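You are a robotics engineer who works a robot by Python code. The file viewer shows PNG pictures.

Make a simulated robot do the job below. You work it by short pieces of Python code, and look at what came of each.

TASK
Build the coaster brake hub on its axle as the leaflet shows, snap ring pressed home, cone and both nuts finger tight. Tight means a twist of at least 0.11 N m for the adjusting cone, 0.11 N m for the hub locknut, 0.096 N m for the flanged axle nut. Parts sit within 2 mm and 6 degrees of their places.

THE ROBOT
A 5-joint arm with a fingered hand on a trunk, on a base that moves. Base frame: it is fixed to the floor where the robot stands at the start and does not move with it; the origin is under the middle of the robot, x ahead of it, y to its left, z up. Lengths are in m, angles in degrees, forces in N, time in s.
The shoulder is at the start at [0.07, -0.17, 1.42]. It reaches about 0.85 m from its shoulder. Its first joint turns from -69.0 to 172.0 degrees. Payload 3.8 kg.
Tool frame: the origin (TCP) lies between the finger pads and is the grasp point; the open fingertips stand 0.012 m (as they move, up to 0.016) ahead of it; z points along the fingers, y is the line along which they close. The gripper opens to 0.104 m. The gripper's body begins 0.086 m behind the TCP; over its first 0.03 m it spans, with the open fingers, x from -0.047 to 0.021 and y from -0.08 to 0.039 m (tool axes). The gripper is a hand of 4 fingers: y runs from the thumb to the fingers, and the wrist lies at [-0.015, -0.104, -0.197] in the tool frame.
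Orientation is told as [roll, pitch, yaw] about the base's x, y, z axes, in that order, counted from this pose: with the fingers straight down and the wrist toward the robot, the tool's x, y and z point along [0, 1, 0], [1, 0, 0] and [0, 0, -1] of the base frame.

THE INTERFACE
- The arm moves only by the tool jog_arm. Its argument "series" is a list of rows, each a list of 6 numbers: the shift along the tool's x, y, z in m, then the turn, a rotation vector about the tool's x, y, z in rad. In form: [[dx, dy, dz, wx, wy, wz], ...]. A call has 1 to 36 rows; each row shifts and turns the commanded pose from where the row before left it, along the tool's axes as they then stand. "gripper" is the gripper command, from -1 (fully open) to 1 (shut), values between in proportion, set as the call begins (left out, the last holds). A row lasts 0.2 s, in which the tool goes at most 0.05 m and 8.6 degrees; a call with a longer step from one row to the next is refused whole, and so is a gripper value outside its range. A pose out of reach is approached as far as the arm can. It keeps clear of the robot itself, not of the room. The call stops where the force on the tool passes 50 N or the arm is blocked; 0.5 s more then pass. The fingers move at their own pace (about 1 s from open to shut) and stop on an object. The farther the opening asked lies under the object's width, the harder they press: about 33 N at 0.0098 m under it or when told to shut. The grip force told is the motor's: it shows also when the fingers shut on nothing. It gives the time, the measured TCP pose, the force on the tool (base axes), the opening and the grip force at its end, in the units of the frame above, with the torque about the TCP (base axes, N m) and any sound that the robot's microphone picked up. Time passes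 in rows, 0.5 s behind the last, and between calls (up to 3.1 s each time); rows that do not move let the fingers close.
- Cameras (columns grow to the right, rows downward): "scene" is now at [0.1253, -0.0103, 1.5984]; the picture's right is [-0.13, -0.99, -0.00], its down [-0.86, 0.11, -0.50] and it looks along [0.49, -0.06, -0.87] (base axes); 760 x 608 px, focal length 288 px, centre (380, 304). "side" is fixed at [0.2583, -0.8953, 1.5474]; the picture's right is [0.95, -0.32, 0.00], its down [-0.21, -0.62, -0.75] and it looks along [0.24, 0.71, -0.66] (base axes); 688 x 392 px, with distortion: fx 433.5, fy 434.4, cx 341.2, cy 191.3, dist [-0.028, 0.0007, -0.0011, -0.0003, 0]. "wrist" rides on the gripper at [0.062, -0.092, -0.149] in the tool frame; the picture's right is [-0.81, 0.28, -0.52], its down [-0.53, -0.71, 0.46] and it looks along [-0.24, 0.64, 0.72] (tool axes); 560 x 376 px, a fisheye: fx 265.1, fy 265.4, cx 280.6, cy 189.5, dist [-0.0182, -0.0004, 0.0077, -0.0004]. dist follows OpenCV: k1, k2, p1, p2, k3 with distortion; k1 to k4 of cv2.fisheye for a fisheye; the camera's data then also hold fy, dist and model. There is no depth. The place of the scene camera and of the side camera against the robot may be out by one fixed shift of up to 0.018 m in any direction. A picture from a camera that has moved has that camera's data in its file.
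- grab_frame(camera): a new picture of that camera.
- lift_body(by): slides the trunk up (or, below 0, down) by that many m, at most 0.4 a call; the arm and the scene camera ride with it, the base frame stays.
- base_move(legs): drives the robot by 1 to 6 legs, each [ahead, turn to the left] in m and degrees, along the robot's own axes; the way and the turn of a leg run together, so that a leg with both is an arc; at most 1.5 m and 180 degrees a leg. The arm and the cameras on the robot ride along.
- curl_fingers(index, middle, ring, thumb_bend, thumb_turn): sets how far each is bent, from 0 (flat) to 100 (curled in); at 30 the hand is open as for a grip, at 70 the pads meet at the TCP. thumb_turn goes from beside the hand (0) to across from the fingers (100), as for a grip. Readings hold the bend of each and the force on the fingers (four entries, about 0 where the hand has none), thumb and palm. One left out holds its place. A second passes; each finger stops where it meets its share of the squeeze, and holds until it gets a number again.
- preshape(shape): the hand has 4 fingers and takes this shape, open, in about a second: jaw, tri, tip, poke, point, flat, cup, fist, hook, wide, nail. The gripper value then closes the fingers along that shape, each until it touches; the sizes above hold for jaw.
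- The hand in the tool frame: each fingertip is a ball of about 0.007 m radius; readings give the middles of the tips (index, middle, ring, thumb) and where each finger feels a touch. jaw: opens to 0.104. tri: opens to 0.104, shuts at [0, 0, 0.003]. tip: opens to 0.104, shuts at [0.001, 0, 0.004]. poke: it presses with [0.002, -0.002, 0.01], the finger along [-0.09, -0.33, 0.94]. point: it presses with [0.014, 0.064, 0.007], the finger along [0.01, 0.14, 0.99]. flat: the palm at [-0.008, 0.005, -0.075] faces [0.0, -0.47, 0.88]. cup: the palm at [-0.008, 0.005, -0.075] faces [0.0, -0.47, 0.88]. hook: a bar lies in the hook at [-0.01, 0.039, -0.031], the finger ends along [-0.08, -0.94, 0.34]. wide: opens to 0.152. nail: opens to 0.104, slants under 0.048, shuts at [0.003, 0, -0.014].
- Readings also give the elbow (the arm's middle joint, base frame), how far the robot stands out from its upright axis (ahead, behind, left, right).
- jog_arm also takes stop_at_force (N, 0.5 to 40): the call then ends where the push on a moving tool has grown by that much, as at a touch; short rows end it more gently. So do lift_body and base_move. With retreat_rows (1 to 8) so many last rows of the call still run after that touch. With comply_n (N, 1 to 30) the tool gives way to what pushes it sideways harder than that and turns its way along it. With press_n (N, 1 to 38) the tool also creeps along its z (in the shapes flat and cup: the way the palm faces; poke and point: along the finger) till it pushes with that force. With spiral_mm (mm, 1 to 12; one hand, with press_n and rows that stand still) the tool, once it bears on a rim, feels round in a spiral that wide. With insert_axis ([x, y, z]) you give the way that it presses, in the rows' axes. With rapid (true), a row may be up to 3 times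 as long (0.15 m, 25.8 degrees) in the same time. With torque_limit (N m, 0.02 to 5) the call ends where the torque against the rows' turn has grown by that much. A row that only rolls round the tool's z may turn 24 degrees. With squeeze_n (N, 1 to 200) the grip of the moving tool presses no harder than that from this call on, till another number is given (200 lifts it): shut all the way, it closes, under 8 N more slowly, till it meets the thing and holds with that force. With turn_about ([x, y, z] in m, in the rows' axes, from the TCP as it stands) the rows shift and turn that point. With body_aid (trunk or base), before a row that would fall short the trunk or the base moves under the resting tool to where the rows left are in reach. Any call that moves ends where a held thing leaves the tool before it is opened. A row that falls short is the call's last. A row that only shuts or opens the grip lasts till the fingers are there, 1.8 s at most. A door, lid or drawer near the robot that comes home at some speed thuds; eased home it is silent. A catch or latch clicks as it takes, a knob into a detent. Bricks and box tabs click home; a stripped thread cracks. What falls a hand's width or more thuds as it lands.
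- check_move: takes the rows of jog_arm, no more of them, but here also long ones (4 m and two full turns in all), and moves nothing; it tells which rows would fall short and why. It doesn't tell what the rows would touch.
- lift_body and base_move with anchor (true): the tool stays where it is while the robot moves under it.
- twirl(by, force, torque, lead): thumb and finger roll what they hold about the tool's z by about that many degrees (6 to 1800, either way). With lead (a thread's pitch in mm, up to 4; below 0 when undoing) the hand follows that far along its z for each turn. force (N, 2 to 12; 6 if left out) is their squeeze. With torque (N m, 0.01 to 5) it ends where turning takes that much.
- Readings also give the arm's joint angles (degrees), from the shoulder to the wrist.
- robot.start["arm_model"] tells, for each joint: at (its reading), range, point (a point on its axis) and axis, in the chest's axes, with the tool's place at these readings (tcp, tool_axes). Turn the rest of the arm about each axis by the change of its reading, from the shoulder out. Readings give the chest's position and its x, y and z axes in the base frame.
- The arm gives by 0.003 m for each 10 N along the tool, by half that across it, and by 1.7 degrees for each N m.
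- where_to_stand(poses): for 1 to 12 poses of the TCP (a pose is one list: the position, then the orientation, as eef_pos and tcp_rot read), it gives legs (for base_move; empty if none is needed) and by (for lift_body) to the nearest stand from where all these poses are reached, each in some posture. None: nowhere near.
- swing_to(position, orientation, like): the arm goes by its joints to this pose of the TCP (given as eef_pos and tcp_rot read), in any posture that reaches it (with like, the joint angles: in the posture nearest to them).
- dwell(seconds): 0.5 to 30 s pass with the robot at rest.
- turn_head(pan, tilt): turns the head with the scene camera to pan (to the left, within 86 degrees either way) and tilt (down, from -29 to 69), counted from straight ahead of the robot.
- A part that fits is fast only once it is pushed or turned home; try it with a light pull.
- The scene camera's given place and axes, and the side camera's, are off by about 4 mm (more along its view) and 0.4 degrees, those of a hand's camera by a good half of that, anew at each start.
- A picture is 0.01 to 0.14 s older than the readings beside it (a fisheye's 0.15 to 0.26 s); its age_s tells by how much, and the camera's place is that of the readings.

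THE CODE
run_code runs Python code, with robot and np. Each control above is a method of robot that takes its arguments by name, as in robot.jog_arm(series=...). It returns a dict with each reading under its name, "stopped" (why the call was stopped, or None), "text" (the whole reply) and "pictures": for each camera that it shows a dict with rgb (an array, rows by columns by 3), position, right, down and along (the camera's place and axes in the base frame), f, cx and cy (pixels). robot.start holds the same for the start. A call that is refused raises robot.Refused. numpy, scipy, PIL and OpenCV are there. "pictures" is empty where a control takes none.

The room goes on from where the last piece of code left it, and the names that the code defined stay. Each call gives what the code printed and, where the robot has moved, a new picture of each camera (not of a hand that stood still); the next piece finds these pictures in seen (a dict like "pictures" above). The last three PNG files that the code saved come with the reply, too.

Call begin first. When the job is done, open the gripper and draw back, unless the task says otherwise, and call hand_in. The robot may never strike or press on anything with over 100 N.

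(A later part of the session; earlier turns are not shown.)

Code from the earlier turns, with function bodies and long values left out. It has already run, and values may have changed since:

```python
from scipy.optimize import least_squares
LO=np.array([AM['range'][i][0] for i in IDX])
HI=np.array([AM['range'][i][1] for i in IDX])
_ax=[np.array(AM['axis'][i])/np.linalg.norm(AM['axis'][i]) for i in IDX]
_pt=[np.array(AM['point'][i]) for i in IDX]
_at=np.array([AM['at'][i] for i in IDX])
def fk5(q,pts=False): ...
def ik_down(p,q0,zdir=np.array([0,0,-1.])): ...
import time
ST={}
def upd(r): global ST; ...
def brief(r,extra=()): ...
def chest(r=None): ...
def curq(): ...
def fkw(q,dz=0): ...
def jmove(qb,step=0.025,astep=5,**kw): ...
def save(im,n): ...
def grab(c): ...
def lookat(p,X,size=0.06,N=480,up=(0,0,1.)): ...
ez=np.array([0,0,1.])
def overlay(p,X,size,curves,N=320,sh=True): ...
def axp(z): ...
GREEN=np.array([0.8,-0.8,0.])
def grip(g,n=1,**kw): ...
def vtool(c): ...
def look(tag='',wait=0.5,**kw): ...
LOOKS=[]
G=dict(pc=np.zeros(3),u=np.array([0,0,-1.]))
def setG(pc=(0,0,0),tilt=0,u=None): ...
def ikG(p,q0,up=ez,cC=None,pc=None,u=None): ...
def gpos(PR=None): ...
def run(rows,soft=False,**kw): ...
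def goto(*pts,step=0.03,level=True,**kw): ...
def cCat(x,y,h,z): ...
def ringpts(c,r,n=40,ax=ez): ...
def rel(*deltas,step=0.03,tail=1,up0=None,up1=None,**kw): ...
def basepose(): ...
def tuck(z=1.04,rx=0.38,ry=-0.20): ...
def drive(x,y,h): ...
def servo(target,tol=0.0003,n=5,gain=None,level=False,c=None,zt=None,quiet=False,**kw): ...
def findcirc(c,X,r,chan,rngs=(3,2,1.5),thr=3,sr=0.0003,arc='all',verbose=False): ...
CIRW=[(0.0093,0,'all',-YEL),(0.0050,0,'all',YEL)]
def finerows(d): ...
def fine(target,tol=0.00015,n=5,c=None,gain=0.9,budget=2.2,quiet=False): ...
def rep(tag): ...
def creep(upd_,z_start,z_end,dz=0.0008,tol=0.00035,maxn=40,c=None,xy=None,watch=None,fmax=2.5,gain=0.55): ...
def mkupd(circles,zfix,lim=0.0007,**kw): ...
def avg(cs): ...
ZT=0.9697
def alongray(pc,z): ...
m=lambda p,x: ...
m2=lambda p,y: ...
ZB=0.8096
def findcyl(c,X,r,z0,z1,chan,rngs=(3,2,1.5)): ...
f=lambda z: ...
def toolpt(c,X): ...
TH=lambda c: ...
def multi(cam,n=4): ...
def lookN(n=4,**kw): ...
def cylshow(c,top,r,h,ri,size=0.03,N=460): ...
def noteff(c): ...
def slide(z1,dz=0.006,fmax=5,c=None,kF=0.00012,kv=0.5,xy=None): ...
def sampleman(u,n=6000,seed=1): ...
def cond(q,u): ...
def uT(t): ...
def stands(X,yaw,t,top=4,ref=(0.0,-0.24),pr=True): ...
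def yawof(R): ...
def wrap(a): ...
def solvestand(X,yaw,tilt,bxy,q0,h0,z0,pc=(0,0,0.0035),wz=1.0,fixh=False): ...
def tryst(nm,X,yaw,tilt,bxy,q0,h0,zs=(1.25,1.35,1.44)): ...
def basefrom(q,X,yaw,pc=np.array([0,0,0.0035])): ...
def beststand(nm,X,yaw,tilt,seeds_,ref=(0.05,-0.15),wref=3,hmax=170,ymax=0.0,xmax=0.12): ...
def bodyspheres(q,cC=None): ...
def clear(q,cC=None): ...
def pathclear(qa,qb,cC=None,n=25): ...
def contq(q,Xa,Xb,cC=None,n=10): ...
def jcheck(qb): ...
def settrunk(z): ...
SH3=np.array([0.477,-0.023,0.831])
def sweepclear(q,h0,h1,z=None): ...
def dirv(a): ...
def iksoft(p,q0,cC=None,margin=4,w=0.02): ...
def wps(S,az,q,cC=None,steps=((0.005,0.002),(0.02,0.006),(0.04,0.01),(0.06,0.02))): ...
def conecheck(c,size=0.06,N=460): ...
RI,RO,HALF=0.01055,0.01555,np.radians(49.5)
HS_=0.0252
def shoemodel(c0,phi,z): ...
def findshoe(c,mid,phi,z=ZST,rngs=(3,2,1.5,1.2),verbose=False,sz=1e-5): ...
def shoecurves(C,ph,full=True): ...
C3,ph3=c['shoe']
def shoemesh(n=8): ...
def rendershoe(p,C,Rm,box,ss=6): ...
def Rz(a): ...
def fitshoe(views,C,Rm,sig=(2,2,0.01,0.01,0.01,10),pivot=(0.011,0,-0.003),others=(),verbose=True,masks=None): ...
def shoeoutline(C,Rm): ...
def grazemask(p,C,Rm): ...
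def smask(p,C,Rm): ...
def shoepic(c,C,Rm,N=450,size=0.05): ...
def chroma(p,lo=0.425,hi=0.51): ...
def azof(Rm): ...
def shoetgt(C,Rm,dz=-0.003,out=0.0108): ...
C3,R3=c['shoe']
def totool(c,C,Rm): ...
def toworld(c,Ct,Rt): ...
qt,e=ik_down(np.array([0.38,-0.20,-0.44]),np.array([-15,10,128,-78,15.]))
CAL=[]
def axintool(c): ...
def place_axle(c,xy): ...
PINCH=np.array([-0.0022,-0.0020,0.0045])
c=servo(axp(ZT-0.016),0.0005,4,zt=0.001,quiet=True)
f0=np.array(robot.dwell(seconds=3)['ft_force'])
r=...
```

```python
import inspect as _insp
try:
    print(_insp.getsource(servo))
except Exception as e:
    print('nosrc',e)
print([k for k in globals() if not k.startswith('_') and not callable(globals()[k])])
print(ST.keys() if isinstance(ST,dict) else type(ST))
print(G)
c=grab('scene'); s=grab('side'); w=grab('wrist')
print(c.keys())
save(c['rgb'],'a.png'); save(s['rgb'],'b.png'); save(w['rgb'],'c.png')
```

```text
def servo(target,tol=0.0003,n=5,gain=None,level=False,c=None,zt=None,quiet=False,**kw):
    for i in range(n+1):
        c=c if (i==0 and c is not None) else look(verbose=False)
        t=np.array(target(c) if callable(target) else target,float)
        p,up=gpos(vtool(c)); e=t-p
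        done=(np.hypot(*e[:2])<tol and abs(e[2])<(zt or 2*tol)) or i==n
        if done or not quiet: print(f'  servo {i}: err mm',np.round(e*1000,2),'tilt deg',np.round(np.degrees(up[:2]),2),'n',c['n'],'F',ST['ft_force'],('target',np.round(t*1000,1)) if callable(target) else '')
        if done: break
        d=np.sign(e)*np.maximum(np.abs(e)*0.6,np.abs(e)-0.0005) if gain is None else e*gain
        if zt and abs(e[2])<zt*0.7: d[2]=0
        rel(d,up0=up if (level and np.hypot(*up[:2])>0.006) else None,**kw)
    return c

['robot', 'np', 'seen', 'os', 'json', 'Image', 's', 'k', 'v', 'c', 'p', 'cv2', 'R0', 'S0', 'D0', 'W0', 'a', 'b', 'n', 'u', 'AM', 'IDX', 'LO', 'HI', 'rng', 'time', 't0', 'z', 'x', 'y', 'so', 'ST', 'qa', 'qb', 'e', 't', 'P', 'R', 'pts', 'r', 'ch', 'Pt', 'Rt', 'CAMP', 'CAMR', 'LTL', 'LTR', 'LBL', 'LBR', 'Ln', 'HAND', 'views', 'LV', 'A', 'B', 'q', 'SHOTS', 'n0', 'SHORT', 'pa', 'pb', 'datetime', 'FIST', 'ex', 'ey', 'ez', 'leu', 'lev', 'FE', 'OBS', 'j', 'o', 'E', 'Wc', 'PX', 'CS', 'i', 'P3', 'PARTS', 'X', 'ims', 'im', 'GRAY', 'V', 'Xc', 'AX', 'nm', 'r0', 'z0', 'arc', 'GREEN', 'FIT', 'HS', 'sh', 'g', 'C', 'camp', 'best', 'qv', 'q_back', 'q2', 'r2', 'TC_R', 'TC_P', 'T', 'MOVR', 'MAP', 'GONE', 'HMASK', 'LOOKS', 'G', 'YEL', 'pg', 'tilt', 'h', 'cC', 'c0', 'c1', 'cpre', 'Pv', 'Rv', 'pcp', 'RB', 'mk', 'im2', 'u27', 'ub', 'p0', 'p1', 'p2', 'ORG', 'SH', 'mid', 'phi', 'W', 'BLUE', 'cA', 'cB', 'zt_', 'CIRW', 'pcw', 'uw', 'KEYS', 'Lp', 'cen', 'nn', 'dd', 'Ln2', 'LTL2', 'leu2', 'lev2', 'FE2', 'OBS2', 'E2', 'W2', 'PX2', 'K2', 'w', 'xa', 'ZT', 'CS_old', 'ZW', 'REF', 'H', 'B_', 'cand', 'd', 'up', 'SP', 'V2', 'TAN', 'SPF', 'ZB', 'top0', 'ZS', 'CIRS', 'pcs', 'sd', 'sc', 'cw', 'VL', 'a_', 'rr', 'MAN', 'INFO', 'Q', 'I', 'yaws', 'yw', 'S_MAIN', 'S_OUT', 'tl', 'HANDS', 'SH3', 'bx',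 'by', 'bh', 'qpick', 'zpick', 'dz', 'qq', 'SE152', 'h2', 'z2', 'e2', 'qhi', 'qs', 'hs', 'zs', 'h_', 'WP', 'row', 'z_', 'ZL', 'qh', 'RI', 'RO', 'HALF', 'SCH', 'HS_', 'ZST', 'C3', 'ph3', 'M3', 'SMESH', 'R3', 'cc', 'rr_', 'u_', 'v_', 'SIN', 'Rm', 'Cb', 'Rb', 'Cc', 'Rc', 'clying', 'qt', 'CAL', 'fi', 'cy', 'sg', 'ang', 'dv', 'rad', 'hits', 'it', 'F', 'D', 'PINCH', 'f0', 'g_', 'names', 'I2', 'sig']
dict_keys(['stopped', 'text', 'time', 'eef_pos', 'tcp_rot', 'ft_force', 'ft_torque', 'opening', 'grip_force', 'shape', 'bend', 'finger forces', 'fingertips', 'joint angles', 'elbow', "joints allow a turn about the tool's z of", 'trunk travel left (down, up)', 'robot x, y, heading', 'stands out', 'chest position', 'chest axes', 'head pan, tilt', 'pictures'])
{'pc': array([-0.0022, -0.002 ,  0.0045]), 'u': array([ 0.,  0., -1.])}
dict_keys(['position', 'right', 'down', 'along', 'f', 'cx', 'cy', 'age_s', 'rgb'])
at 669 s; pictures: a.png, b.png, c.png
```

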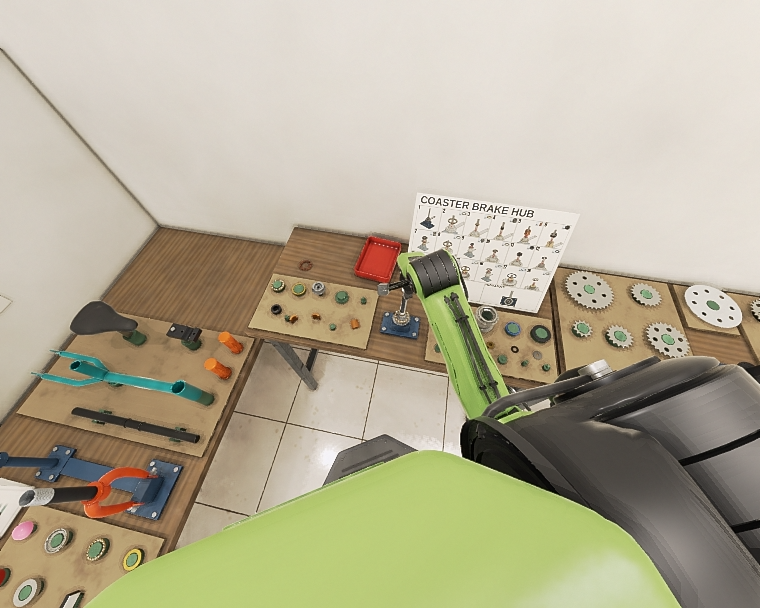

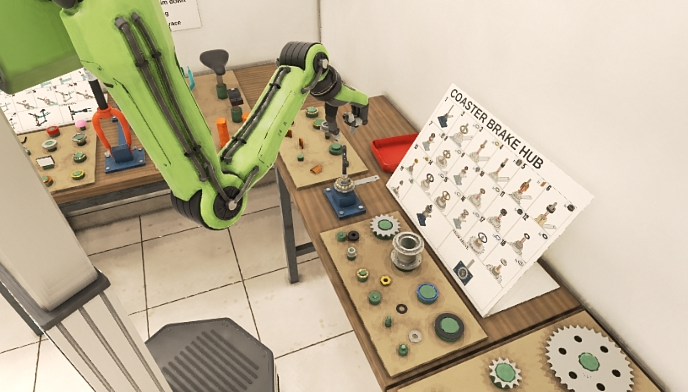

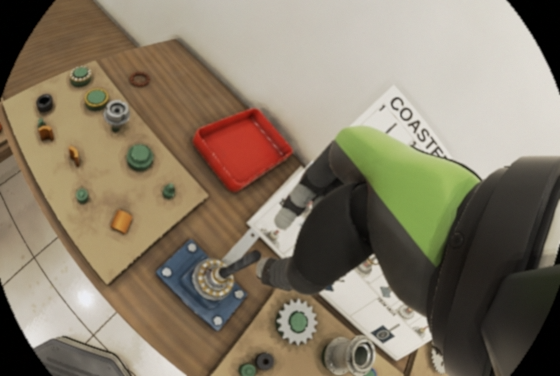

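```python
print('C3',C3,'ph3',ph3,'SH3',SH3)
print('CIRW',[(c_[0],c_[1]) for c_ in CIRW])
last=None
for i,c in enumerate(LOOKS):
    s=c['st']
    if s['shape']=='nail':
        key=(round(s['opening'],3),)
        if key!=last: print(i,s['time'],s['opening'],s['fingertips'],s['finger forces'],s['bend']); last=key
for j in range(5): print(j,np.round(_ax[j],3),np.round(_pt[j],3),_at[j],LO[j],HI[j])
t0=time.time()
S=axp(0.886)+0.0101*dirv(152.5)
seeds_=[[0,10,90,0,60],[-20,20,80,60,60],[-20,20,80,-60,60],[10,30,100,90,90],[0,10,60,-90,100],[-30,30,60,0,100]]
for tl in (90,80,70):
    beststand('seat152',S,-117.5,tl,seeds_,ref=(0.0,-0.05))
print(time.time()-t0)
```

```text
C3 [ 0.4864 -0.0192  0.8348] ph3 203.56691683659074 SH3 [ 0.477 -0.023  0.831]
CIRW [(0.0093, 0), (0.005, 0)]
48 257.9 0.0301 [[0.0019, 0.0222, -0.0142], [-0.0088, -0.0032, -0.0468], [-0.0249, -0.0069, -0.0553], [0.0027, -0.0224, -0.0152]] [0.0, 0.0, 0.0, 0.0, 0.0, 0.0] [70.0, 93.0, 95.0, 50.0, 100.0]
58 270.2 0.0136 [[0.0024, 0.0134, -0.0141], [-0.0093, -0.0029, -0.054], [-0.0252, -0.0073, -0.0609], [0.0033, -0.0147, -0.0152]] [8.3, 0.1, 0.0, 0.0, 7.0, 0.0] [73.0, 97.0, 99.0, 50.0, 100.0]
59 272.0 0.0124 [[0.004, 0.0125, -0.0127], [-0.0085, -0.0038, -0.0535], [-0.0251, -0.0061, -0.0625], [0.0033, -0.0147, -0.0152]] [3.0, 0.0, 0.0, 0.1, 2.8, 0.1] [73.0, 97.0, 99.0, 50.0, 100.0]
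103 322.3 0.0126 [[0.0033, 0.012, -0.0148], [-0.0092, -0.0027, -0.0563], [-0.025, -0.0044, -0.0639], [0.003, -0.0164, -0.0142]] [4.9, 0.0, 0.0, 0.0, 5.0, 0.1] [74.0, 99.0, 100.0, 50.0, 100.0]
107 326.8 0.0116 [[0.0035, 0.0135, -0.013], [-0.0092, -0.003, -0.0541], [-0.0252, -0.006, -0.0606], [0.0015, -0.0149, -0.0149]] [3.5, 0.0, 0.0, 0.1, 3.5, 0.0] [73.0, 97.0, 99.0, 50.0, 100.0]
111 331.8 0.0125 [[0.0042, 0.0126, -0.0134], [-0.0096, -0.0028, -0.0568], [-0.025, -0.0055, -0.0636], [0.0029, -0.0144, -0.0143]] [6.3, 0.1, 0.1, 0.1, 4.2, 0.1] [73.0, 99.0, 100.0, 50.0, 100.0]
116 341.1 0.0358 [[0.0013, 0.0261, -0.0143], [-0.0092, -0.0042, -0.0473], [-0.0247, -0.0071, -0.0563], [0.0009, -0.026, -0.0148]] [0.0, 0.9, 0.1, 0.0, 0.0, 0.0] [66.0, 93.0, 95.0, 46.0, 100.0]
0 [ 0. -1.  0.] [ 0.07 -0.1   0.  ] -53.01 -66.0 170.0
1 [-0.602  0.     0.799] [ 0.07  -0.169  0.   ] 84.81 -23.0 147.0
2 [ 0.795 -0.09   0.599] [ 0.063 -0.507 -0.042] 121.15 2.0 144.0
3 [ 0.795 -0.09   0.599] [ 0.227 -0.387 -0.241] -31.15 -115.0 115.0
4 [ 0.602 -0.    -0.799] [ 0.26  -0.387 -0.285] 84.81 -172.0 172.0
seat152 -117.5 90 none
seat152 -117.5 80 none
seat152 -117.5 70 none
5.3480305671691895
at 669 s; pictures: none, as the robot has not moved
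```

```python
setG(PINCH,0)
print(basepose(),curq())
q,e=ikG((0.49,-0.025,0.90),curq()); print(q,e,yawof(fkw(q)[1]),clear(q))
q2,e=ikG((0.49,-0.02,0.818),q); print(q2,e,yawof(fkw(q2)[1]),clear(q2))
goto((0.50,-0.06,1.0),(0.49,-0.025,0.94),(0.49,-0.025,0.88))
c=look(); brief(ST)
def lyingpose(xy,az,z=None):
    z=ZB if z is None else z
    a=dirv(az); Rm=np.c_[ez,np.cross(a,ez),a]
    return np.r_[xy[:2],z-RI*np.cos(HALF)]+a*HS_/2,Rm
def lyingof(C,Rm): 
    m=C-Rm[:,2]*HS_/2; return m,np.degrees(np.arctan2(Rm[1,2],Rm[0,2]))
Cl,Rl=lyingpose((0.49,-0.02),40); print(np.linalg.det(Rl))
for k in range(2): Cl,Rl=fitshoe([c],Cl,Rl,sig=(.01,4,4,20,.01,.01),pivot=(0.011,0,-0.0126))
print(lyingof(Cl,Rl))
save(np.hstack([shoepic(c,Cl,Rl),lookat(c,(0.49,-0.02,0.815),0.05,450)]),'a.png')
```

```text
(np.float64(0.0169), np.float64(-0.2213), np.float64(34.13819068125356)) [  0.   10.7 120.5 -84.9  17.9]
[  3.092   -6.3702  95.7911 -62.3747 -10.6117] 5.9999998615327414e-09 43.00248552401493 {'axle': np.float64(0.07486600955468273), 'table': np.float64(0.055507053962999826), 'left': np.float64(0.27613605841702915), 'fork': np.float64(0.4730993984642471), 'shell': np.float64(0.29197836234617014), 'driver': np.float64(0.09792384896604292), 'leaf': np.float64(0.18085061063506574), 'wall': np.float64(0.2974202145451269)}
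[  4.9126  -5.7331  76.9882 -45.3053  -9.5225] 5.999999772682904e-09 42.27065645171018 {'axle': np.float64(0.05669028662053762), 'table': np.float64(-0.01), 'left': np.float64(0.2658042537327069), 'fork': np.float64(0.46860825647419224), 'shell': np.float64(0.2652836886776967), 'driver': np.float64(0.08034691082042734), 'leaf': np.float64(0.15119787918341504), 'wall': np.float64(0.2975009856861296)}
 loc n=20 med=0.17 w=[-1.3  1.6 -0.8 -0.4  1.2  1.5] sdTCP=[0.21 0.14 0.37]
time:671.3 | stopped:None | eef_pos:[0.4873, -0.0222, 0.8831] | tcp_rot:[0.0, 0.0, 42.9] | ft_force:[-0.3, -0.9, 0.4] | ft_torque:[0.0, 0.0, -0.02] | opening:0.0266 | grip_force:0.1
0.9999999999999998
   shoe fit [ 0.   -2.93  2.57 -9.04  0.    0.  ] sd [0.01 0.11 0.13 0.77 0.01 0.01] cost 30.3
   shoe fit [ 0.    0.   -0.02 -0.07  0.    0.  ] sd [0.01 0.11 0.13 0.85 0.01 0.01] cost 29.7
(array([ 0.4901, -0.0161,  0.8027]), np.float64(30.889182093948506))
at 671 s; pictures: scene, wrist, side, a.png
```

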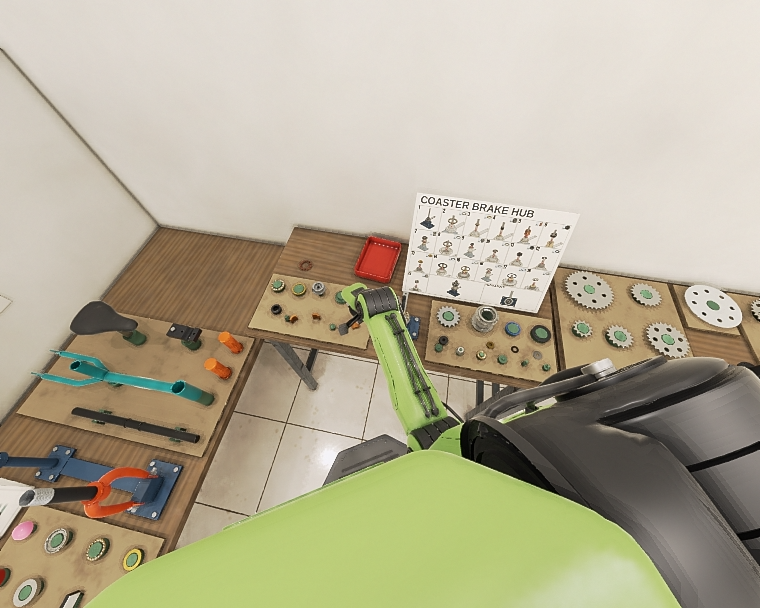

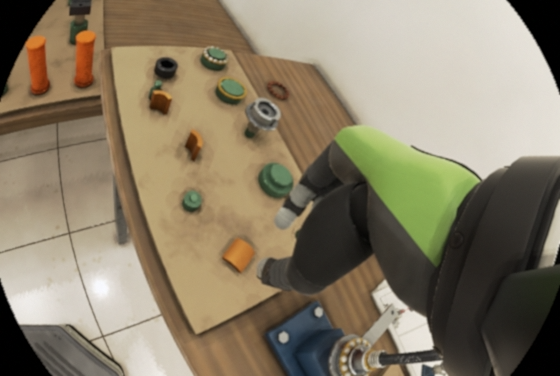

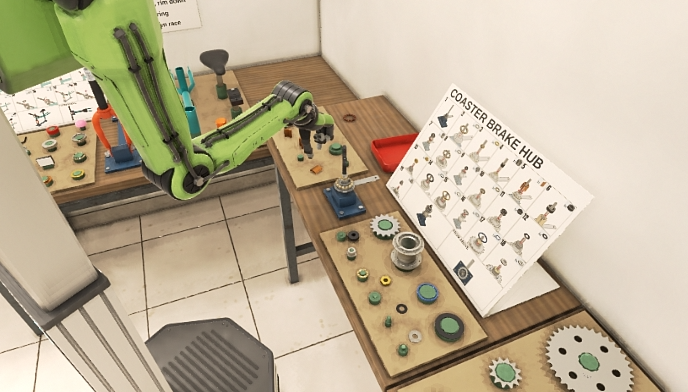

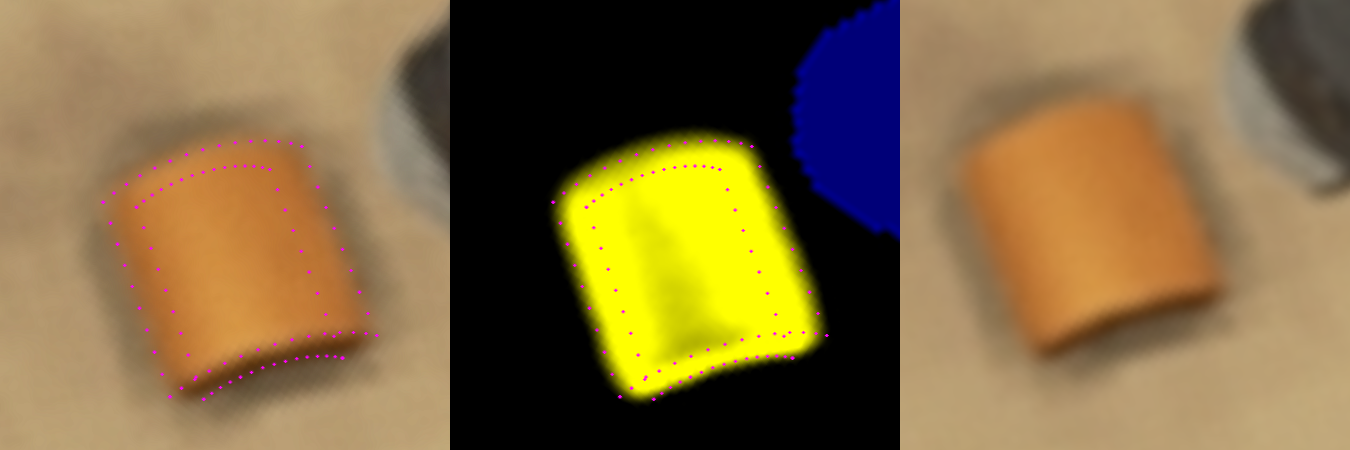

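```python
print(ST['stands out'],ST['trunk travel left (down, up)'])
PB=np.array([0.5675,0.049,0.831]); t0=time.time()
sd1=[[0,0,90,-50,0],[-50,45,60,30,45],[-20,20,100,-70,30]]
sdm=[[0,0,90,-50,-50],[-20,20,100,-70,-30],[-50,45,60,30,0]]
sdp=[[0,0,90,-50,50],[-20,20,100,-70,80],[-50,45,60,30,90]]
beststand('pick3',np.array([0.49,-0.016,0.818]),31,0,sd1[:1])
for yw in (10,20,150,160): beststand('layB',PB,yw,0,sd1)
for yw,tl in ((60,-40),(70,-40),(70,-50),(100,40),(110,40),(110,30)): beststand('pickB',PB,yw,tl,sdm if tl<0 else sdp)
for s_,tl in ((152.5,-50),(152.5,-60),(152.5,-40),(272.5,50),(272.5,40)):
    beststand('seat%d'%s_,axp(0.888)+0.0101*dirv(s_),wrap(s_+(90 if tl>0 else -90)),tl,sdm if tl<0 else sdp)
print(time.time()-t0)
```

```text
[0.547, 0.272, 0.309, 0.309] [-0.873, 0.067]
pick3 yaw 31 tilt 0: cost 3.0 base [ 0.11 -0.06 30.9   1.38] q [-24.  -0. 111. -51.  -0.] cond 3.0
layB yaw 10 tilt 0: cost 4.7 base [-0.    0.   42.57  1.37] q [ -5.  23.  95. -60.  41.] cond 3.8
layB yaw 20 tilt 0: cost 3.9 base [ 0.06  0.   36.86  1.39] q [-10.  14. 100. -56.  24.] cond 3.4
layB yaw 150 tilt 0: cost 11.4 base [  0.12  -0.46 135.25   1.28] q [-58.  66.  30.  69.  54.] cond 5.5
layB yaw 160 tilt 0: cost 16.0 base [  0.12  -0.49 132.62   1.22] q [-60.  76.  27.  79.  53.] cond 6.2
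pickB yaw 60 tilt -40: cost 6.0 base [-0.12  0.   50.78  1.33] q [ -5.  37.  86. -39.  -5.] cond 4.2
pickB yaw 70 tilt -40: cost 3.6 base [ 0.1   0.   29.46  1.39] q [-17.  -0.  99. -30. -55.] cond 3.3
pickB yaw 70 tilt -50: cost 5.5 base [-0.    0.   24.18  1.4 ] q [ -1.  -1.  79. -19. -64.] cond 4.0
pickB yaw 100 tilt 40: cost 4.1 base [  0.12  -0.35 115.48   1.28] q [-50.  66.  44.  67. 103.] cond 3.5
pickB yaw 110 tilt 40: cost 4.8 base [  0.12  -0.39 117.57   1.22] q [-51.  74.  39.  78. 105.] cond 3.8
pickB yaw 110 tilt 30: cost 5.2 base [  0.12  -0.36 119.89   1.3 ] q [-54.  66.  44.  64.  92.] cond 3.9
seat152 yaw 62.5 tilt -50: cost 2.8 base [ 0.05 -0.08 17.09  1.38] q [-23.   0. 113. -31. -63.] cond 3.0
seat152 yaw 62.5 tilt -60: cost 3.0 base [ 0.06 -0.05 13.53  1.38] q [-26.  -0. 110. -18. -71.] cond 3.0
seat152 yaw 62.5 tilt -40: cost 2.8 base [ 0.05 -0.12 22.27  1.39] q [-21.   1. 115. -42. -54.] cond 2.9
seat272 yaw 2.5 tilt 50: cost 3.2 base [ 0.06  0.   37.92  1.44] q [-40.  45.  74.  28. 102.] cond 3.1
seat272 yaw 2.5 tilt 50: cost 3.3 base [ 0.12 -0.37 48.79  1.38] q [-24.   6. 109. -26.  70.] cond 3.1
seat272 yaw 2.5 tilt 40: cost 3.1 base [ 0.12 -0.35 43.64  1.38] q [-23.   2. 113. -38.  57.] cond 3.0
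seat272 yaw 2.5 tilt 40: cost 3.9 base [-0.07 -0.   48.13  1.44] q [-35.  51.  59.  25. 109.] cond 3.4
21.234543085098267
at 671 s; pictures: none, as the robot has not moved
```

```python
def multistand(tasks,b0,q0s,ref=None,wref=3,xmax=0.11,ymax=0.0,zs=(1.24,1.45),pc=None):
    """tasks: (X,yaw,yaw weight,u). common base x,y,h,z"""
    pc=np.array([0,0,0.0035]) if pc is None else pc; ref=np.array(b0[:2] if ref is None else ref); pen=lambda v:max(0,v)
    def f(v):
        c,C=cCat(v[0]/100,v[1]/100,v[2],v[3]/100); o=[pen(v[0]/100-xmax)*400,pen(v[1]/100-ymax)*400,pen(v[3]/100-zs[1])*300,pen(zs[0]-v[3]/100)*300,*((v[:2]/100-ref)*wref)]
        for k,(X,yaw,w,u) in enumerate(tasks):
            q=v[4+5*k:9+5*k]; P,R,pts=fk5(q,True); P=c+C@(P+R@pc); R=C@R
            o+=[*((P-X)*1000),*((R@u-ez)*300),wrap(yawof(R)-yaw)*w,*(np.maximum(0,np.maximum(LO+12-q,q-HI+12))*0.4),pen(0-q[1])*0.5,pen(25-q[2])*0.3,pen(1.06-c[2]-pts[2][2])*200]
        return np.array(o)
    r=least_squares(f,np.r_[b0[0]*100,b0[1]*100,b0[2],b0[3]*100,np.ravel(q0s)],max_nfev=80); v=r.x; b=np.r_[v[0]/100,v[1]/100,v[2],v[3]/100]; Q_=v[4:].reshape(-1,5)
    print('stand',np.round(b,3),'cost',round(r.cost,1))
    for q,t in zip(Q_,tasks): print('   q',np.round(q),'yaw',round(yawof(cCat(*b)[1]@fk5(q)[1]),1),'cond',round(cond(q,t[3]),1),{k:round(float(x),3) for k,x in clear(q,cCat(*b)).items()})
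    return b,Q_
P3_=np.array([0.49,-0.016,0.818])
for yb in (10,20):
    b,Q_=multistand([(P3_,31,2,uT(0)),(PB,yb,0.3,uT(0))],(0.03,-0.03,38,1.38),[[-15,5,105,-55,10],[-5,20,95,-60,35]])
```

```text
stand [ 0.03  -0.03  53.679  1.35 ] cost 0.0
   q [-40.  43. 115. -45.  59.] yaw 31.0 cond 5.2 {'axle': 0.071, 'table': -0.01, 'left': 0.251, 'fork': 0.453, 'shell': 0.257, 'driver': 0.084, 'leaf': 0.148, 'wall': 0.3}
   q [-17.  33. 107. -67.  60.] yaw 10.0 cond 4.4 {'axle': 0.095, 'table': -0.01, 'left': 0.172, 'fork': 0.469, 'shell': 0.252, 'driver': 0.04, 'leaf': 0.151, 'wall': 0.223}
stand [ 0.03  -0.03  52.435  1.432] cost 0.0
   q [-31.  29.  97. -34.  44.] yaw 31.0 cond 3.7 {'axle': 0.071, 'table': -0.01, 'left': 0.251, 'fork': 0.453, 'shell': 0.278, 'driver': 0.084, 'leaf': 0.148, 'wall': 0.3}
   q [-14.  26.  89. -46.  45.] yaw 20.0 cond 4.0 {'axle': 0.105, 'table': -0.01, 'left': 0.186, 'fork': 0.472, 'shell': 0.301, 'driver': 0.035, 'leaf': 0.156, 'wall': 0.225}
at 671 s; pictures: none, as the robot has not moved
```

```python
rel((0,0,0.06)); tuck()
drive(0.03,-0.04,53)
settrunk(1.38)
print(basepose(),chest()[0],curq())
qa=np.array([-38.,38,110,-42,55])
for X in (P3_,PB):
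    q,e=ikG(X,qa); print(np.round(q),e,yawof(fkw(q)[1]))
```

```text
base [ 0.038 -0.044 51.125] None
(np.float64(0.0375), np.float64(-0.0433), np.float64(51.0520553471675)) [ 0.0375 -0.0433  1.3806] [ -9.2   9.2 138.9 -93.7  14.6]
[-32.  31. 110. -46.  46.] 9.999999761589617e-09 28.950393061886427
[-13.  26. 100. -58.  46.] 9.999999761589622e-09 18.156698190917147
at 690 s; pictures: scene, wrist, side
```

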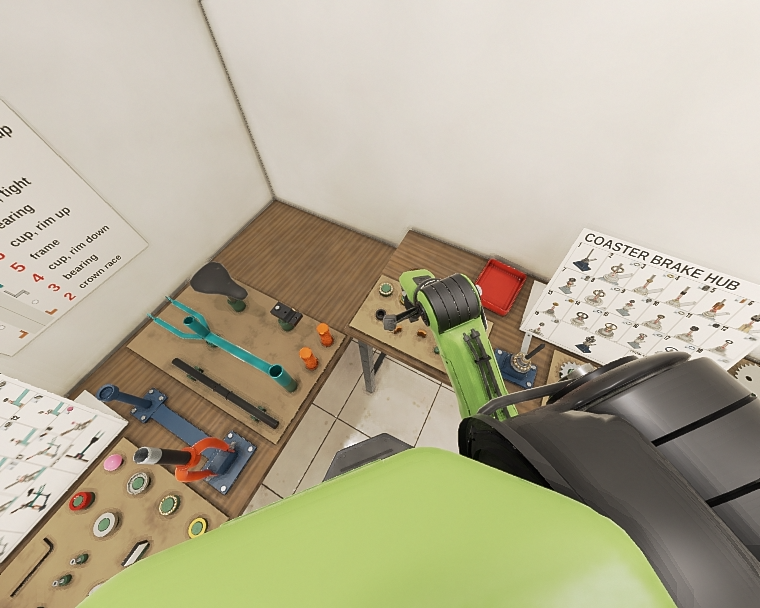

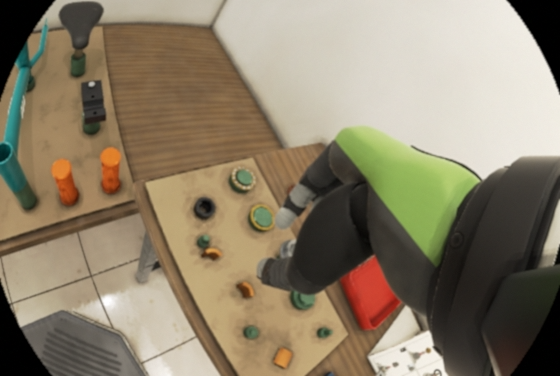

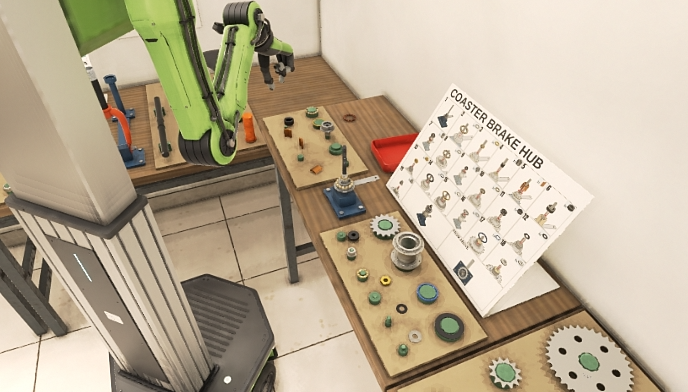

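```python
NAIL=np.array([0.0002,-0.0004,-0.007])
upd(robot.preshape(shape='nail')); grip(0.37,n=3); print(ST['opening'],ST['fingertips'])
setG(NAIL,0)
goto((0.49,-0.016,1.0),(0.49,-0.016,0.90),(0.49,-0.016,0.845))
c=look()
Cl,Rl=fitshoe([c],Cl,Rl,sig=(.01,4,4,20,.01,.01),pivot=(0.011,0,-0.0126)); m3,a3=lyingof(Cl,Rl); print(m3,a3,'yaw',yawof(vtool(c)[1]))
c=servo((m3[0],m3[1],0.826),tol=0.0005,c=c)
Cl,Rl=fitshoe([c],Cl,Rl,sig=(.01,4,4,20,.01,.01),pivot=(0.011,0,-0.0126)); m3,a3=lyingof(Cl,Rl); print(m3,a3,'yaw',yawof(vtool(c)[1]))
save(shoepic(c,Cl,Rl,size=0.07),'a.png')
```

```text
0.0332 [[0.002, 0.0233, -0.0138], [-0.0094, -0.0033, -0.0467], [-0.0253, -0.0069, -0.0547], [0.0017, -0.0234, -0.0149]]
 loc n=18 med=0.17 w=[-0.8  1.2 -0.7 -1.1 -0.4 -0.1] sdTCP=[0.17 0.13 0.31]
   shoe fit [ 0.   -0.53  0.04  0.46  0.    0.  ] sd [0.01 0.1  0.11 0.7  0.01 0.01] cost 18.9
[ 0.4898 -0.0156  0.8027] 31.351328093884995 yaw 28.525897480348995
  servo 0: err mm [  1.48   0.32 -19.86] tilt deg [0.05 0.11] n 18 F [0.1, -0.6, 0.9] 
  servo 1: err mm [ 0.31  0.97 -1.72] tilt deg [0.03 0.16] n 17 F [0.0, 0.8, 0.2] 
  servo 2: err mm [-0.39 -0.05  0.27] tilt deg [-0.03  0.05] n 17 F [-0.1, 0.0, 0.1] 
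   shoe fit [0.   0.22 0.25 0.13 0.   0.  ] sd [0.01 0.09 0.12 0.7  0.01 0.01] cost 30.7
[ 0.4902 -0.0157  0.8027] 31.482565700034982 yaw 29.43578264612834
at 700 s; pictures: scene, wrist, side, a.png
```

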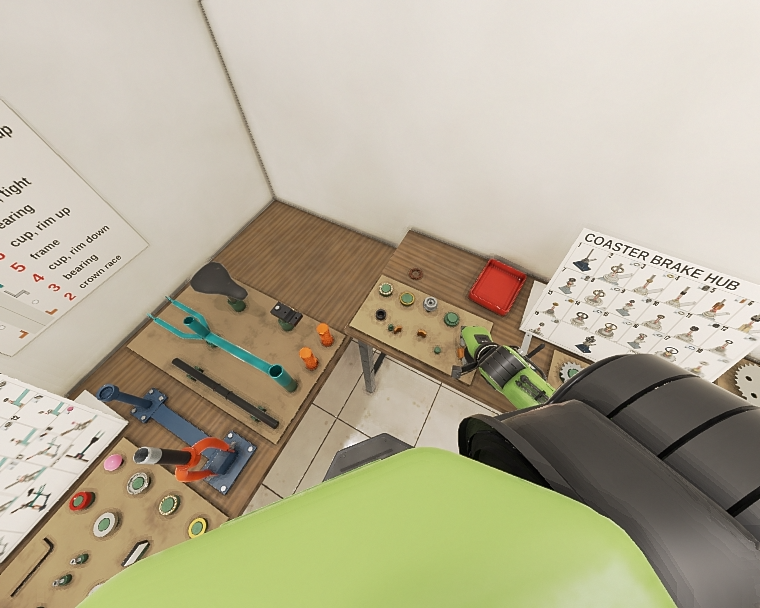

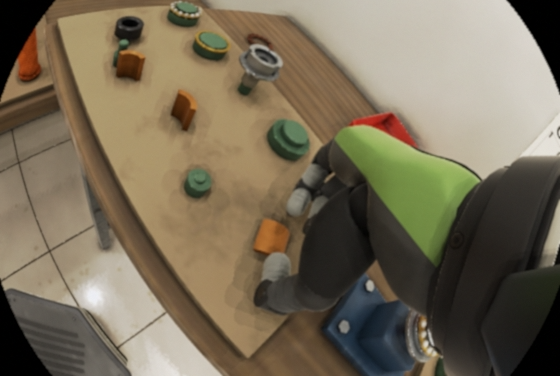

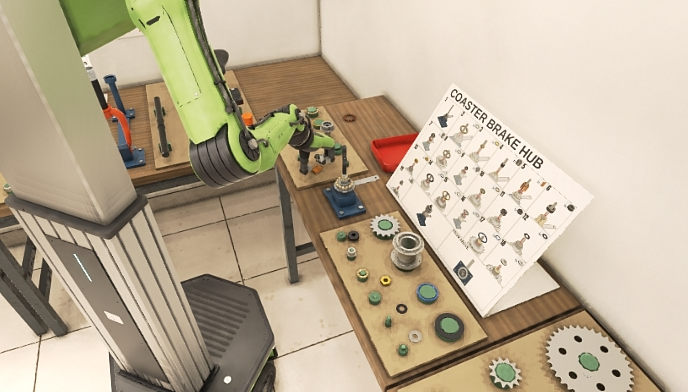

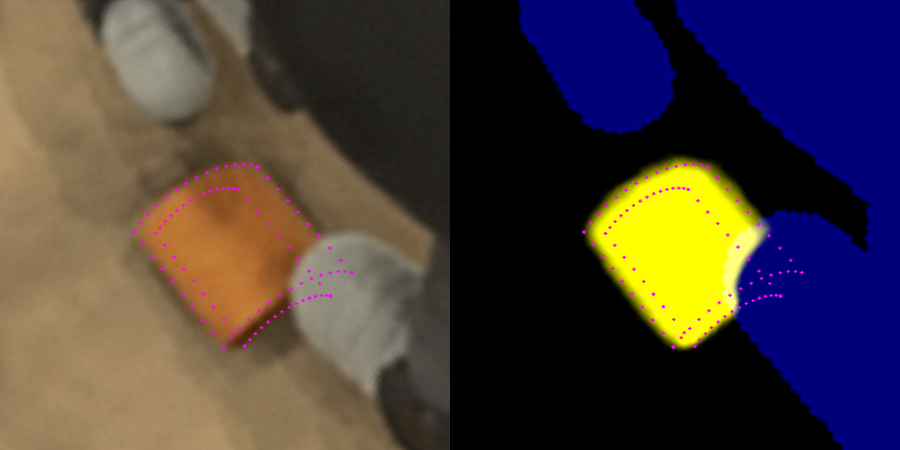

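```python
c=servo((m3[0],m3[1],0.8136),tol=0.0005,c=c)
r=run([[0]*6]*6,press_n=3); brief(r,['finger forces','fingertips'])
r=run([[0]*6]*6,press_n=3,gripper=1,squeeze_n=4); brief(r,['finger forces','fingertips'])
c0=look(); print(gpos(vtool(c0)))
r=rel((0,0,0.008),step=0.004); c=look(); brief(ST,['finger forces','fingertips']); print(gpos(vtool(c)))
Cl2,Rl2=fitshoe([c],Cl+[0,0,0.008],Rl,sig=(1,2,2,5,5,5),pivot=(0.011,0,-0.0126)); print(lyingof(Cl2,Rl2),np.round(Rl2,3))
save(np.vstack([shoepic(c0,Cl,Rl,size=0.06),shoepic(c,Cl2,Rl2,size=0.06)]),'a.png')
```

```text
servo 0: err mm [ -0.06  -0.12 -12.13] tilt deg [-0.03  0.05] n 17 F [-0.1, 0.0, 0.1] 
  servo 1: err mm [-0.27 -0.   -0.92] tilt deg [-0.04  0.14] n 17 F [0.7, 0.1, 0.6] 
time:702.4 | stopped:None | eef_pos:[0.4921, -0.018, 0.8016] | tcp_rot:[-0.1, -0.1, 29.9] | ft_force:[0.3, 1.0, 3.6] | ft_torque:[0.0, -0.02, -0.01] | opening:0.0336 | grip_force:0.0 | finger forces:[3.3, 0.0, 0.0, 0.0, 0.0, 0.0] | fingertips:[[0.002, 0.0233, -0.0138], [-0.0094, -0.0033, -0.0467], [-0.0253, -0.0069, -0.0547], [0.0017, -0.0234, -0.0149]]
time:704.3 | stopped:None | eef_pos:[0.4923, -0.0182, 0.8013] | tcp_rot:[-0.1, -0.1, 29.9] | ft_force:[-0.4, 0.0, 3.2] | ft_torque:[0.06, -0.06, 0.0] | opening:0.0228 | grip_force:3.9 | finger forces:[7.1, 0.1, 0.0, 0.0, 4.0, 0.0] | fingertips:[[0.0031, 0.0173, -0.0142], [-0.0086, -0.0041, -0.055], [-0.0252, -0.0063, -0.0625], [0.0025, -0.0178, -0.0142]]
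 loc n=17 med=0.21 w=[-0.6  0.2 -0.5 -0.4  1.   0.6] sdTCP=[0.16 0.13 0.27]
(array([ 0.4906, -0.016 ,  0.8102]), array([-0.0005,  0.0011,  0.9999]))
 loc n=18 med=0.17 w=[-0.8  0.8 -1.2 -1.2  0.1 -0.3] sdTCP=[0.16 0.12 0.28]
time:706.0 | stopped:None | eef_pos:[0.4921, -0.0179, 0.809] | tcp_rot:[-0.2, 0.0, 29.7] | ft_force:[-0.1, -0.5, 0.1] | ft_torque:[0.03, -0.03, 0.01] | opening:0.0223 | grip_force:3.4 | finger forces:[3.2, 0.0, 0.1, 0.1, 3.2, 0.0] | fingertips:[[0.0016, 0.0184, -0.0137], [-0.0086, -0.0041, -0.055], [-0.0252, -0.0063, -0.0625], [0.0025, -0.0178, -0.0142]]
(array([ 0.4904, -0.0166,  0.8176]), array([-0.0006,  0.0038,  1.    ]))
   shoe fit [-0.06 -0.   -1.95 -0.34  0.61 -3.91] sd [0.71 0.3  0.51 0.84 1.53 1.1 ] cost 31.7
(array([ 0.489 , -0.0173,  0.8107]), np.float64(31.165868475581465)) [[-0.045  0.516  0.856]
 [ 0.053 -0.854  0.517]
 [ 0.998  0.068  0.011]]
at 706 s; pictures: scene, wrist, side, a.png
```

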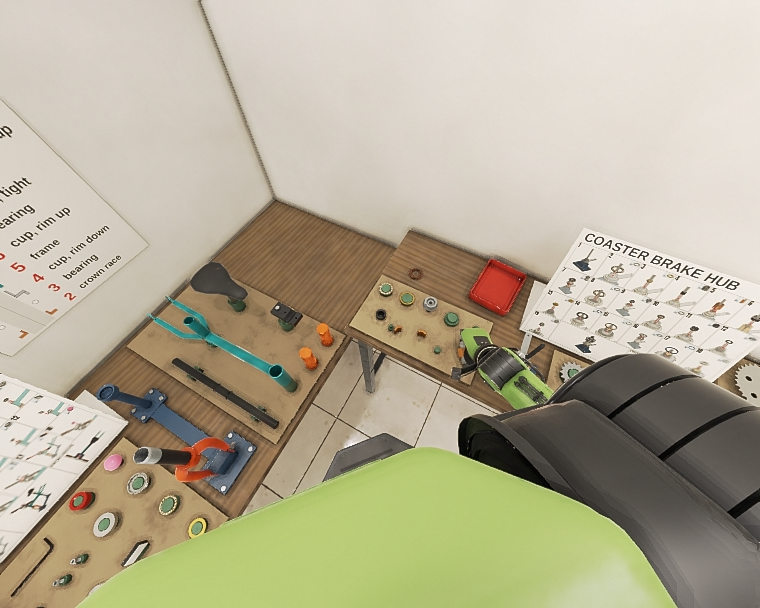

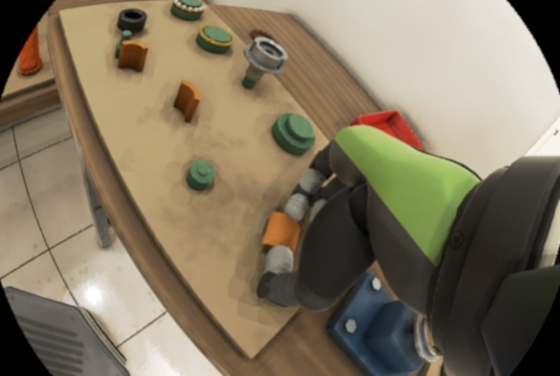

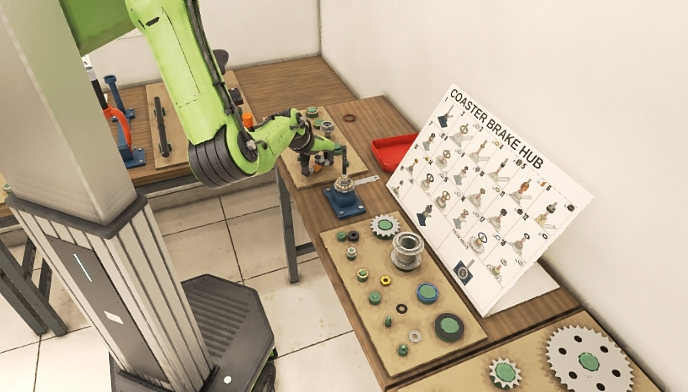

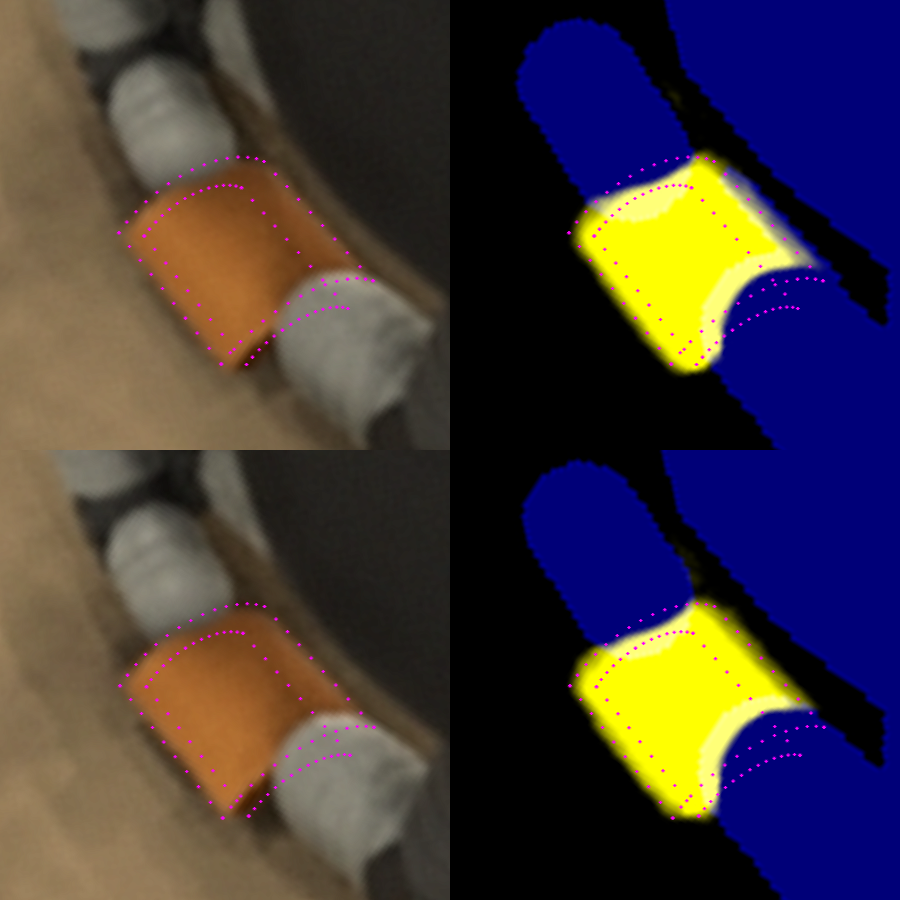

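```python
Ct3,Rt3=totool(c,Cl2,Rl2); print(Ct3,np.round(Rt3,3))
rel((0,0,0.035),step=0.008)
bx,by,bh=basepose()
for z in (1.38,1.34,1.30,1.26):
    cC=cCat(bx,by,bh,z); q,e=ikG(PB,np.array([-13.,26,100,-58,46]),cC=cC); print(z,np.round(q),round(yawof(cC[1]@fk5(q)[1]),1),round(cond(q,uT(0)),1),{k:round(float(x),3) for k,x in clear(q,cC).items()})
goto((0.5675,0.049,0.86),step=0.015)
c=look(); brief(ST,['finger forces'])
X=findcirc(c,np.array([0.5671,0.0498,0.828]),0.0123,-GREEN,verbose=True); print(X)
save(overlay(c,X,0.08,[ringpts(X,0.0123),ringpts(X-[0,0,0.007],0.0195)],500),'a.png')
```

```text
[ 0.0006  0.0107 -0.0002] [[ 0.064 -0.998  0.023]
 [-0.014  0.022  1.   ]
 [-0.998 -0.065 -0.012]]
1.38 [-13.  26.  98. -56.  45.] 19.1 3.8 {'axle': 0.091, 'table': -0.01, 'left': 0.182, 'fork': 0.472, 'shell': 0.27, 'driver': 0.036, 'leaf': 0.153, 'wall': 0.224}
1.34 [-14.  28. 107. -65.  50.] 15.0 4.0 {'axle': 0.086, 'table': -0.01, 'left': 0.176, 'fork': 0.47, 'shell': 0.247, 'driver': 0.038, 'leaf': 0.151, 'wall': 0.223}
1.3 [-13.  30. 114. -76.  55.] 9.8 4.2 {'axle': 0.08, 'table': -0.01, 'left': 0.17, 'fork': 0.47, 'shell': 0.221, 'driver': 0.04, 'leaf': 0.149, 'wall': 0.223}
1.26 [-10.  32. 120. -87.  59.] 3.7 4.4 {'axle': 0.073, 'table': -0.01, 'left': 0.164, 'fork': 0.47, 'shell': 0.199, 'driver': 0.037, 'leaf': 0.147, 'wall': 0.222}
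 loc n=19 med=0.13 w=[-0.1 -0.5 -0.   0.9  0.2  0.2] sdTCP=[0.11 0.09 0.27]
time:710.1 | stopped:None | eef_pos:[0.5673, 0.05, 0.8535] | tcp_rot:[0.1, 0.0, 16.4] | ft_force:[0.5, 0.6, -0.3] | ft_torque:[-0.01, 0.01, -0.03] | opening:0.0214 | grip_force:4.3 | finger forces:[3.8, 0.0, 0.1, 0.1, 3.7, 0.1]
  fit [567.1  49.8  12.3] sd [3.  3.  0.3] n 0/48 med -1.00px
[0.5671 0.0498 0.828 ]
at 710 s; pictures: scene, wrist, side, a.png
```

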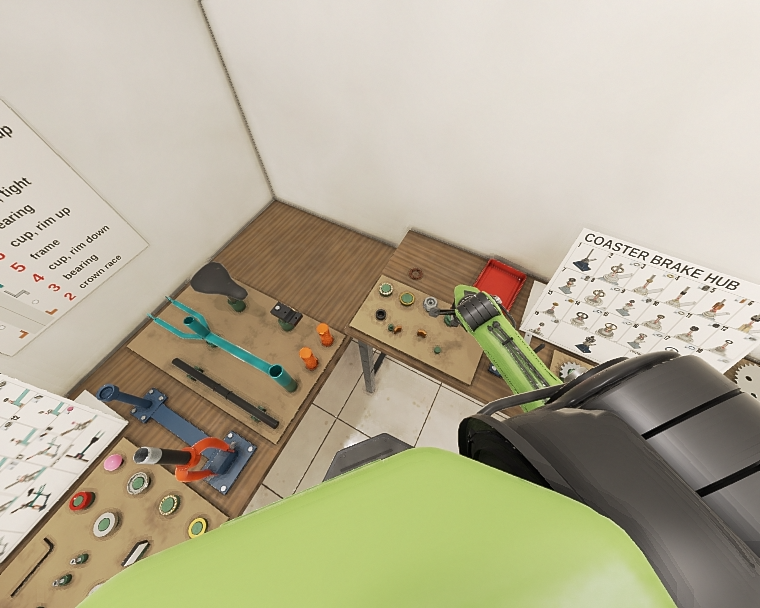

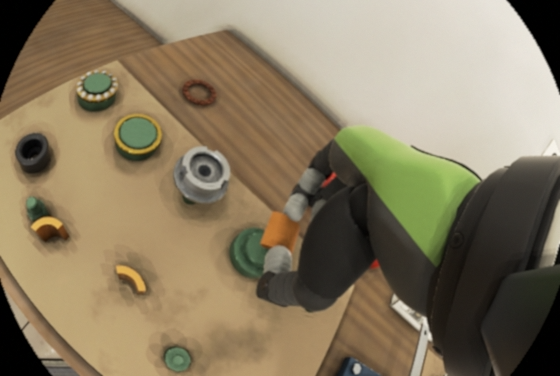

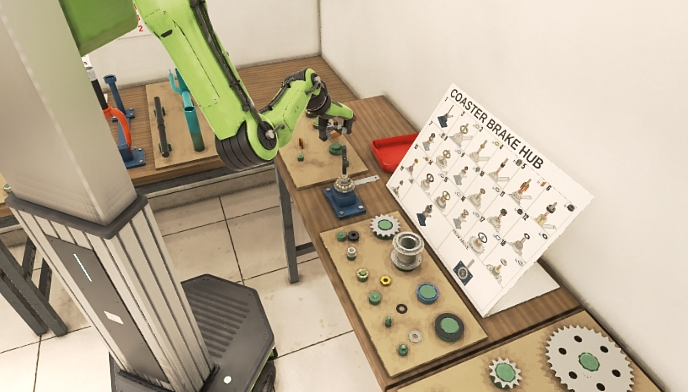

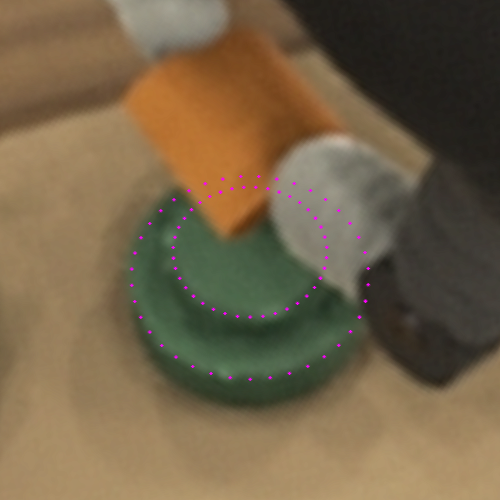

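```python
rel((0,0,0.09),step=0.02); settrunk(1.30)
PEG=np.array([0.5671,0.0498,0.828])
setG((0.0002,-0.0015,-0.007),0)
goto((PEG[0],PEG[1],0.845),step=0.015)
c=servo((PEG[0],PEG[1],0.8315),tol=0.0005); print('yaw',yawof(vtool(c)[1]),chest()[0])
for k in range(6):
    rel((0,0,-0.0011)); c=look(verbose=False); print(np.round(gpos(vtool(c))[0]*1000,1),ST['ft_force'],ST['finger forces'],ST['opening'])
    if ST['ft_force'][2]>1.0 or gpos(vtool(c))[0][2]<0.8272: break
save(overlay(c,PEG,0.07,[ringpts(PEG,0.0123),ringpts(PEG-[0,0,0.007],0.0195)],500),'a.png')
```

```text
servo 0: err mm [  0.16  -0.69 -14.35] tilt deg [ 0.12 -0.14] n 9 F [0.3, -0.5, 0.7] 
  servo 1: err mm [ 0.51  0.22 -1.19] tilt deg [ 0.07 -0.23] n 10 F [0.9, -0.6, 0.4] 
  servo 2: err mm [ 0.38  0.31 -0.25] tilt deg [-0.06 -0.24] n 10 F [0.0, 0.5, 0.2] 
yaw 9.31271254989208 [ 0.0378 -0.044   1.3007]
[566.8  49.4 830.6] [-0.4, -0.5, 0.1] [4.4, 0.1, 0.0, 0.0, 4.3, 0.1] 0.021
[566.8  49.5 829.5] [-0.1, 0.2, 0.9] [4.8, 0.0, 0.0, 0.1, 4.4, 0.0] 0.0212
[567.4  50.1 829. ] [1.3, -0.4, 3.4] [5.8, 0.0, 0.0, 0.0, 4.4, 0.0] 0.0218
at 720 s; pictures: scene, wrist, side, a.png
```

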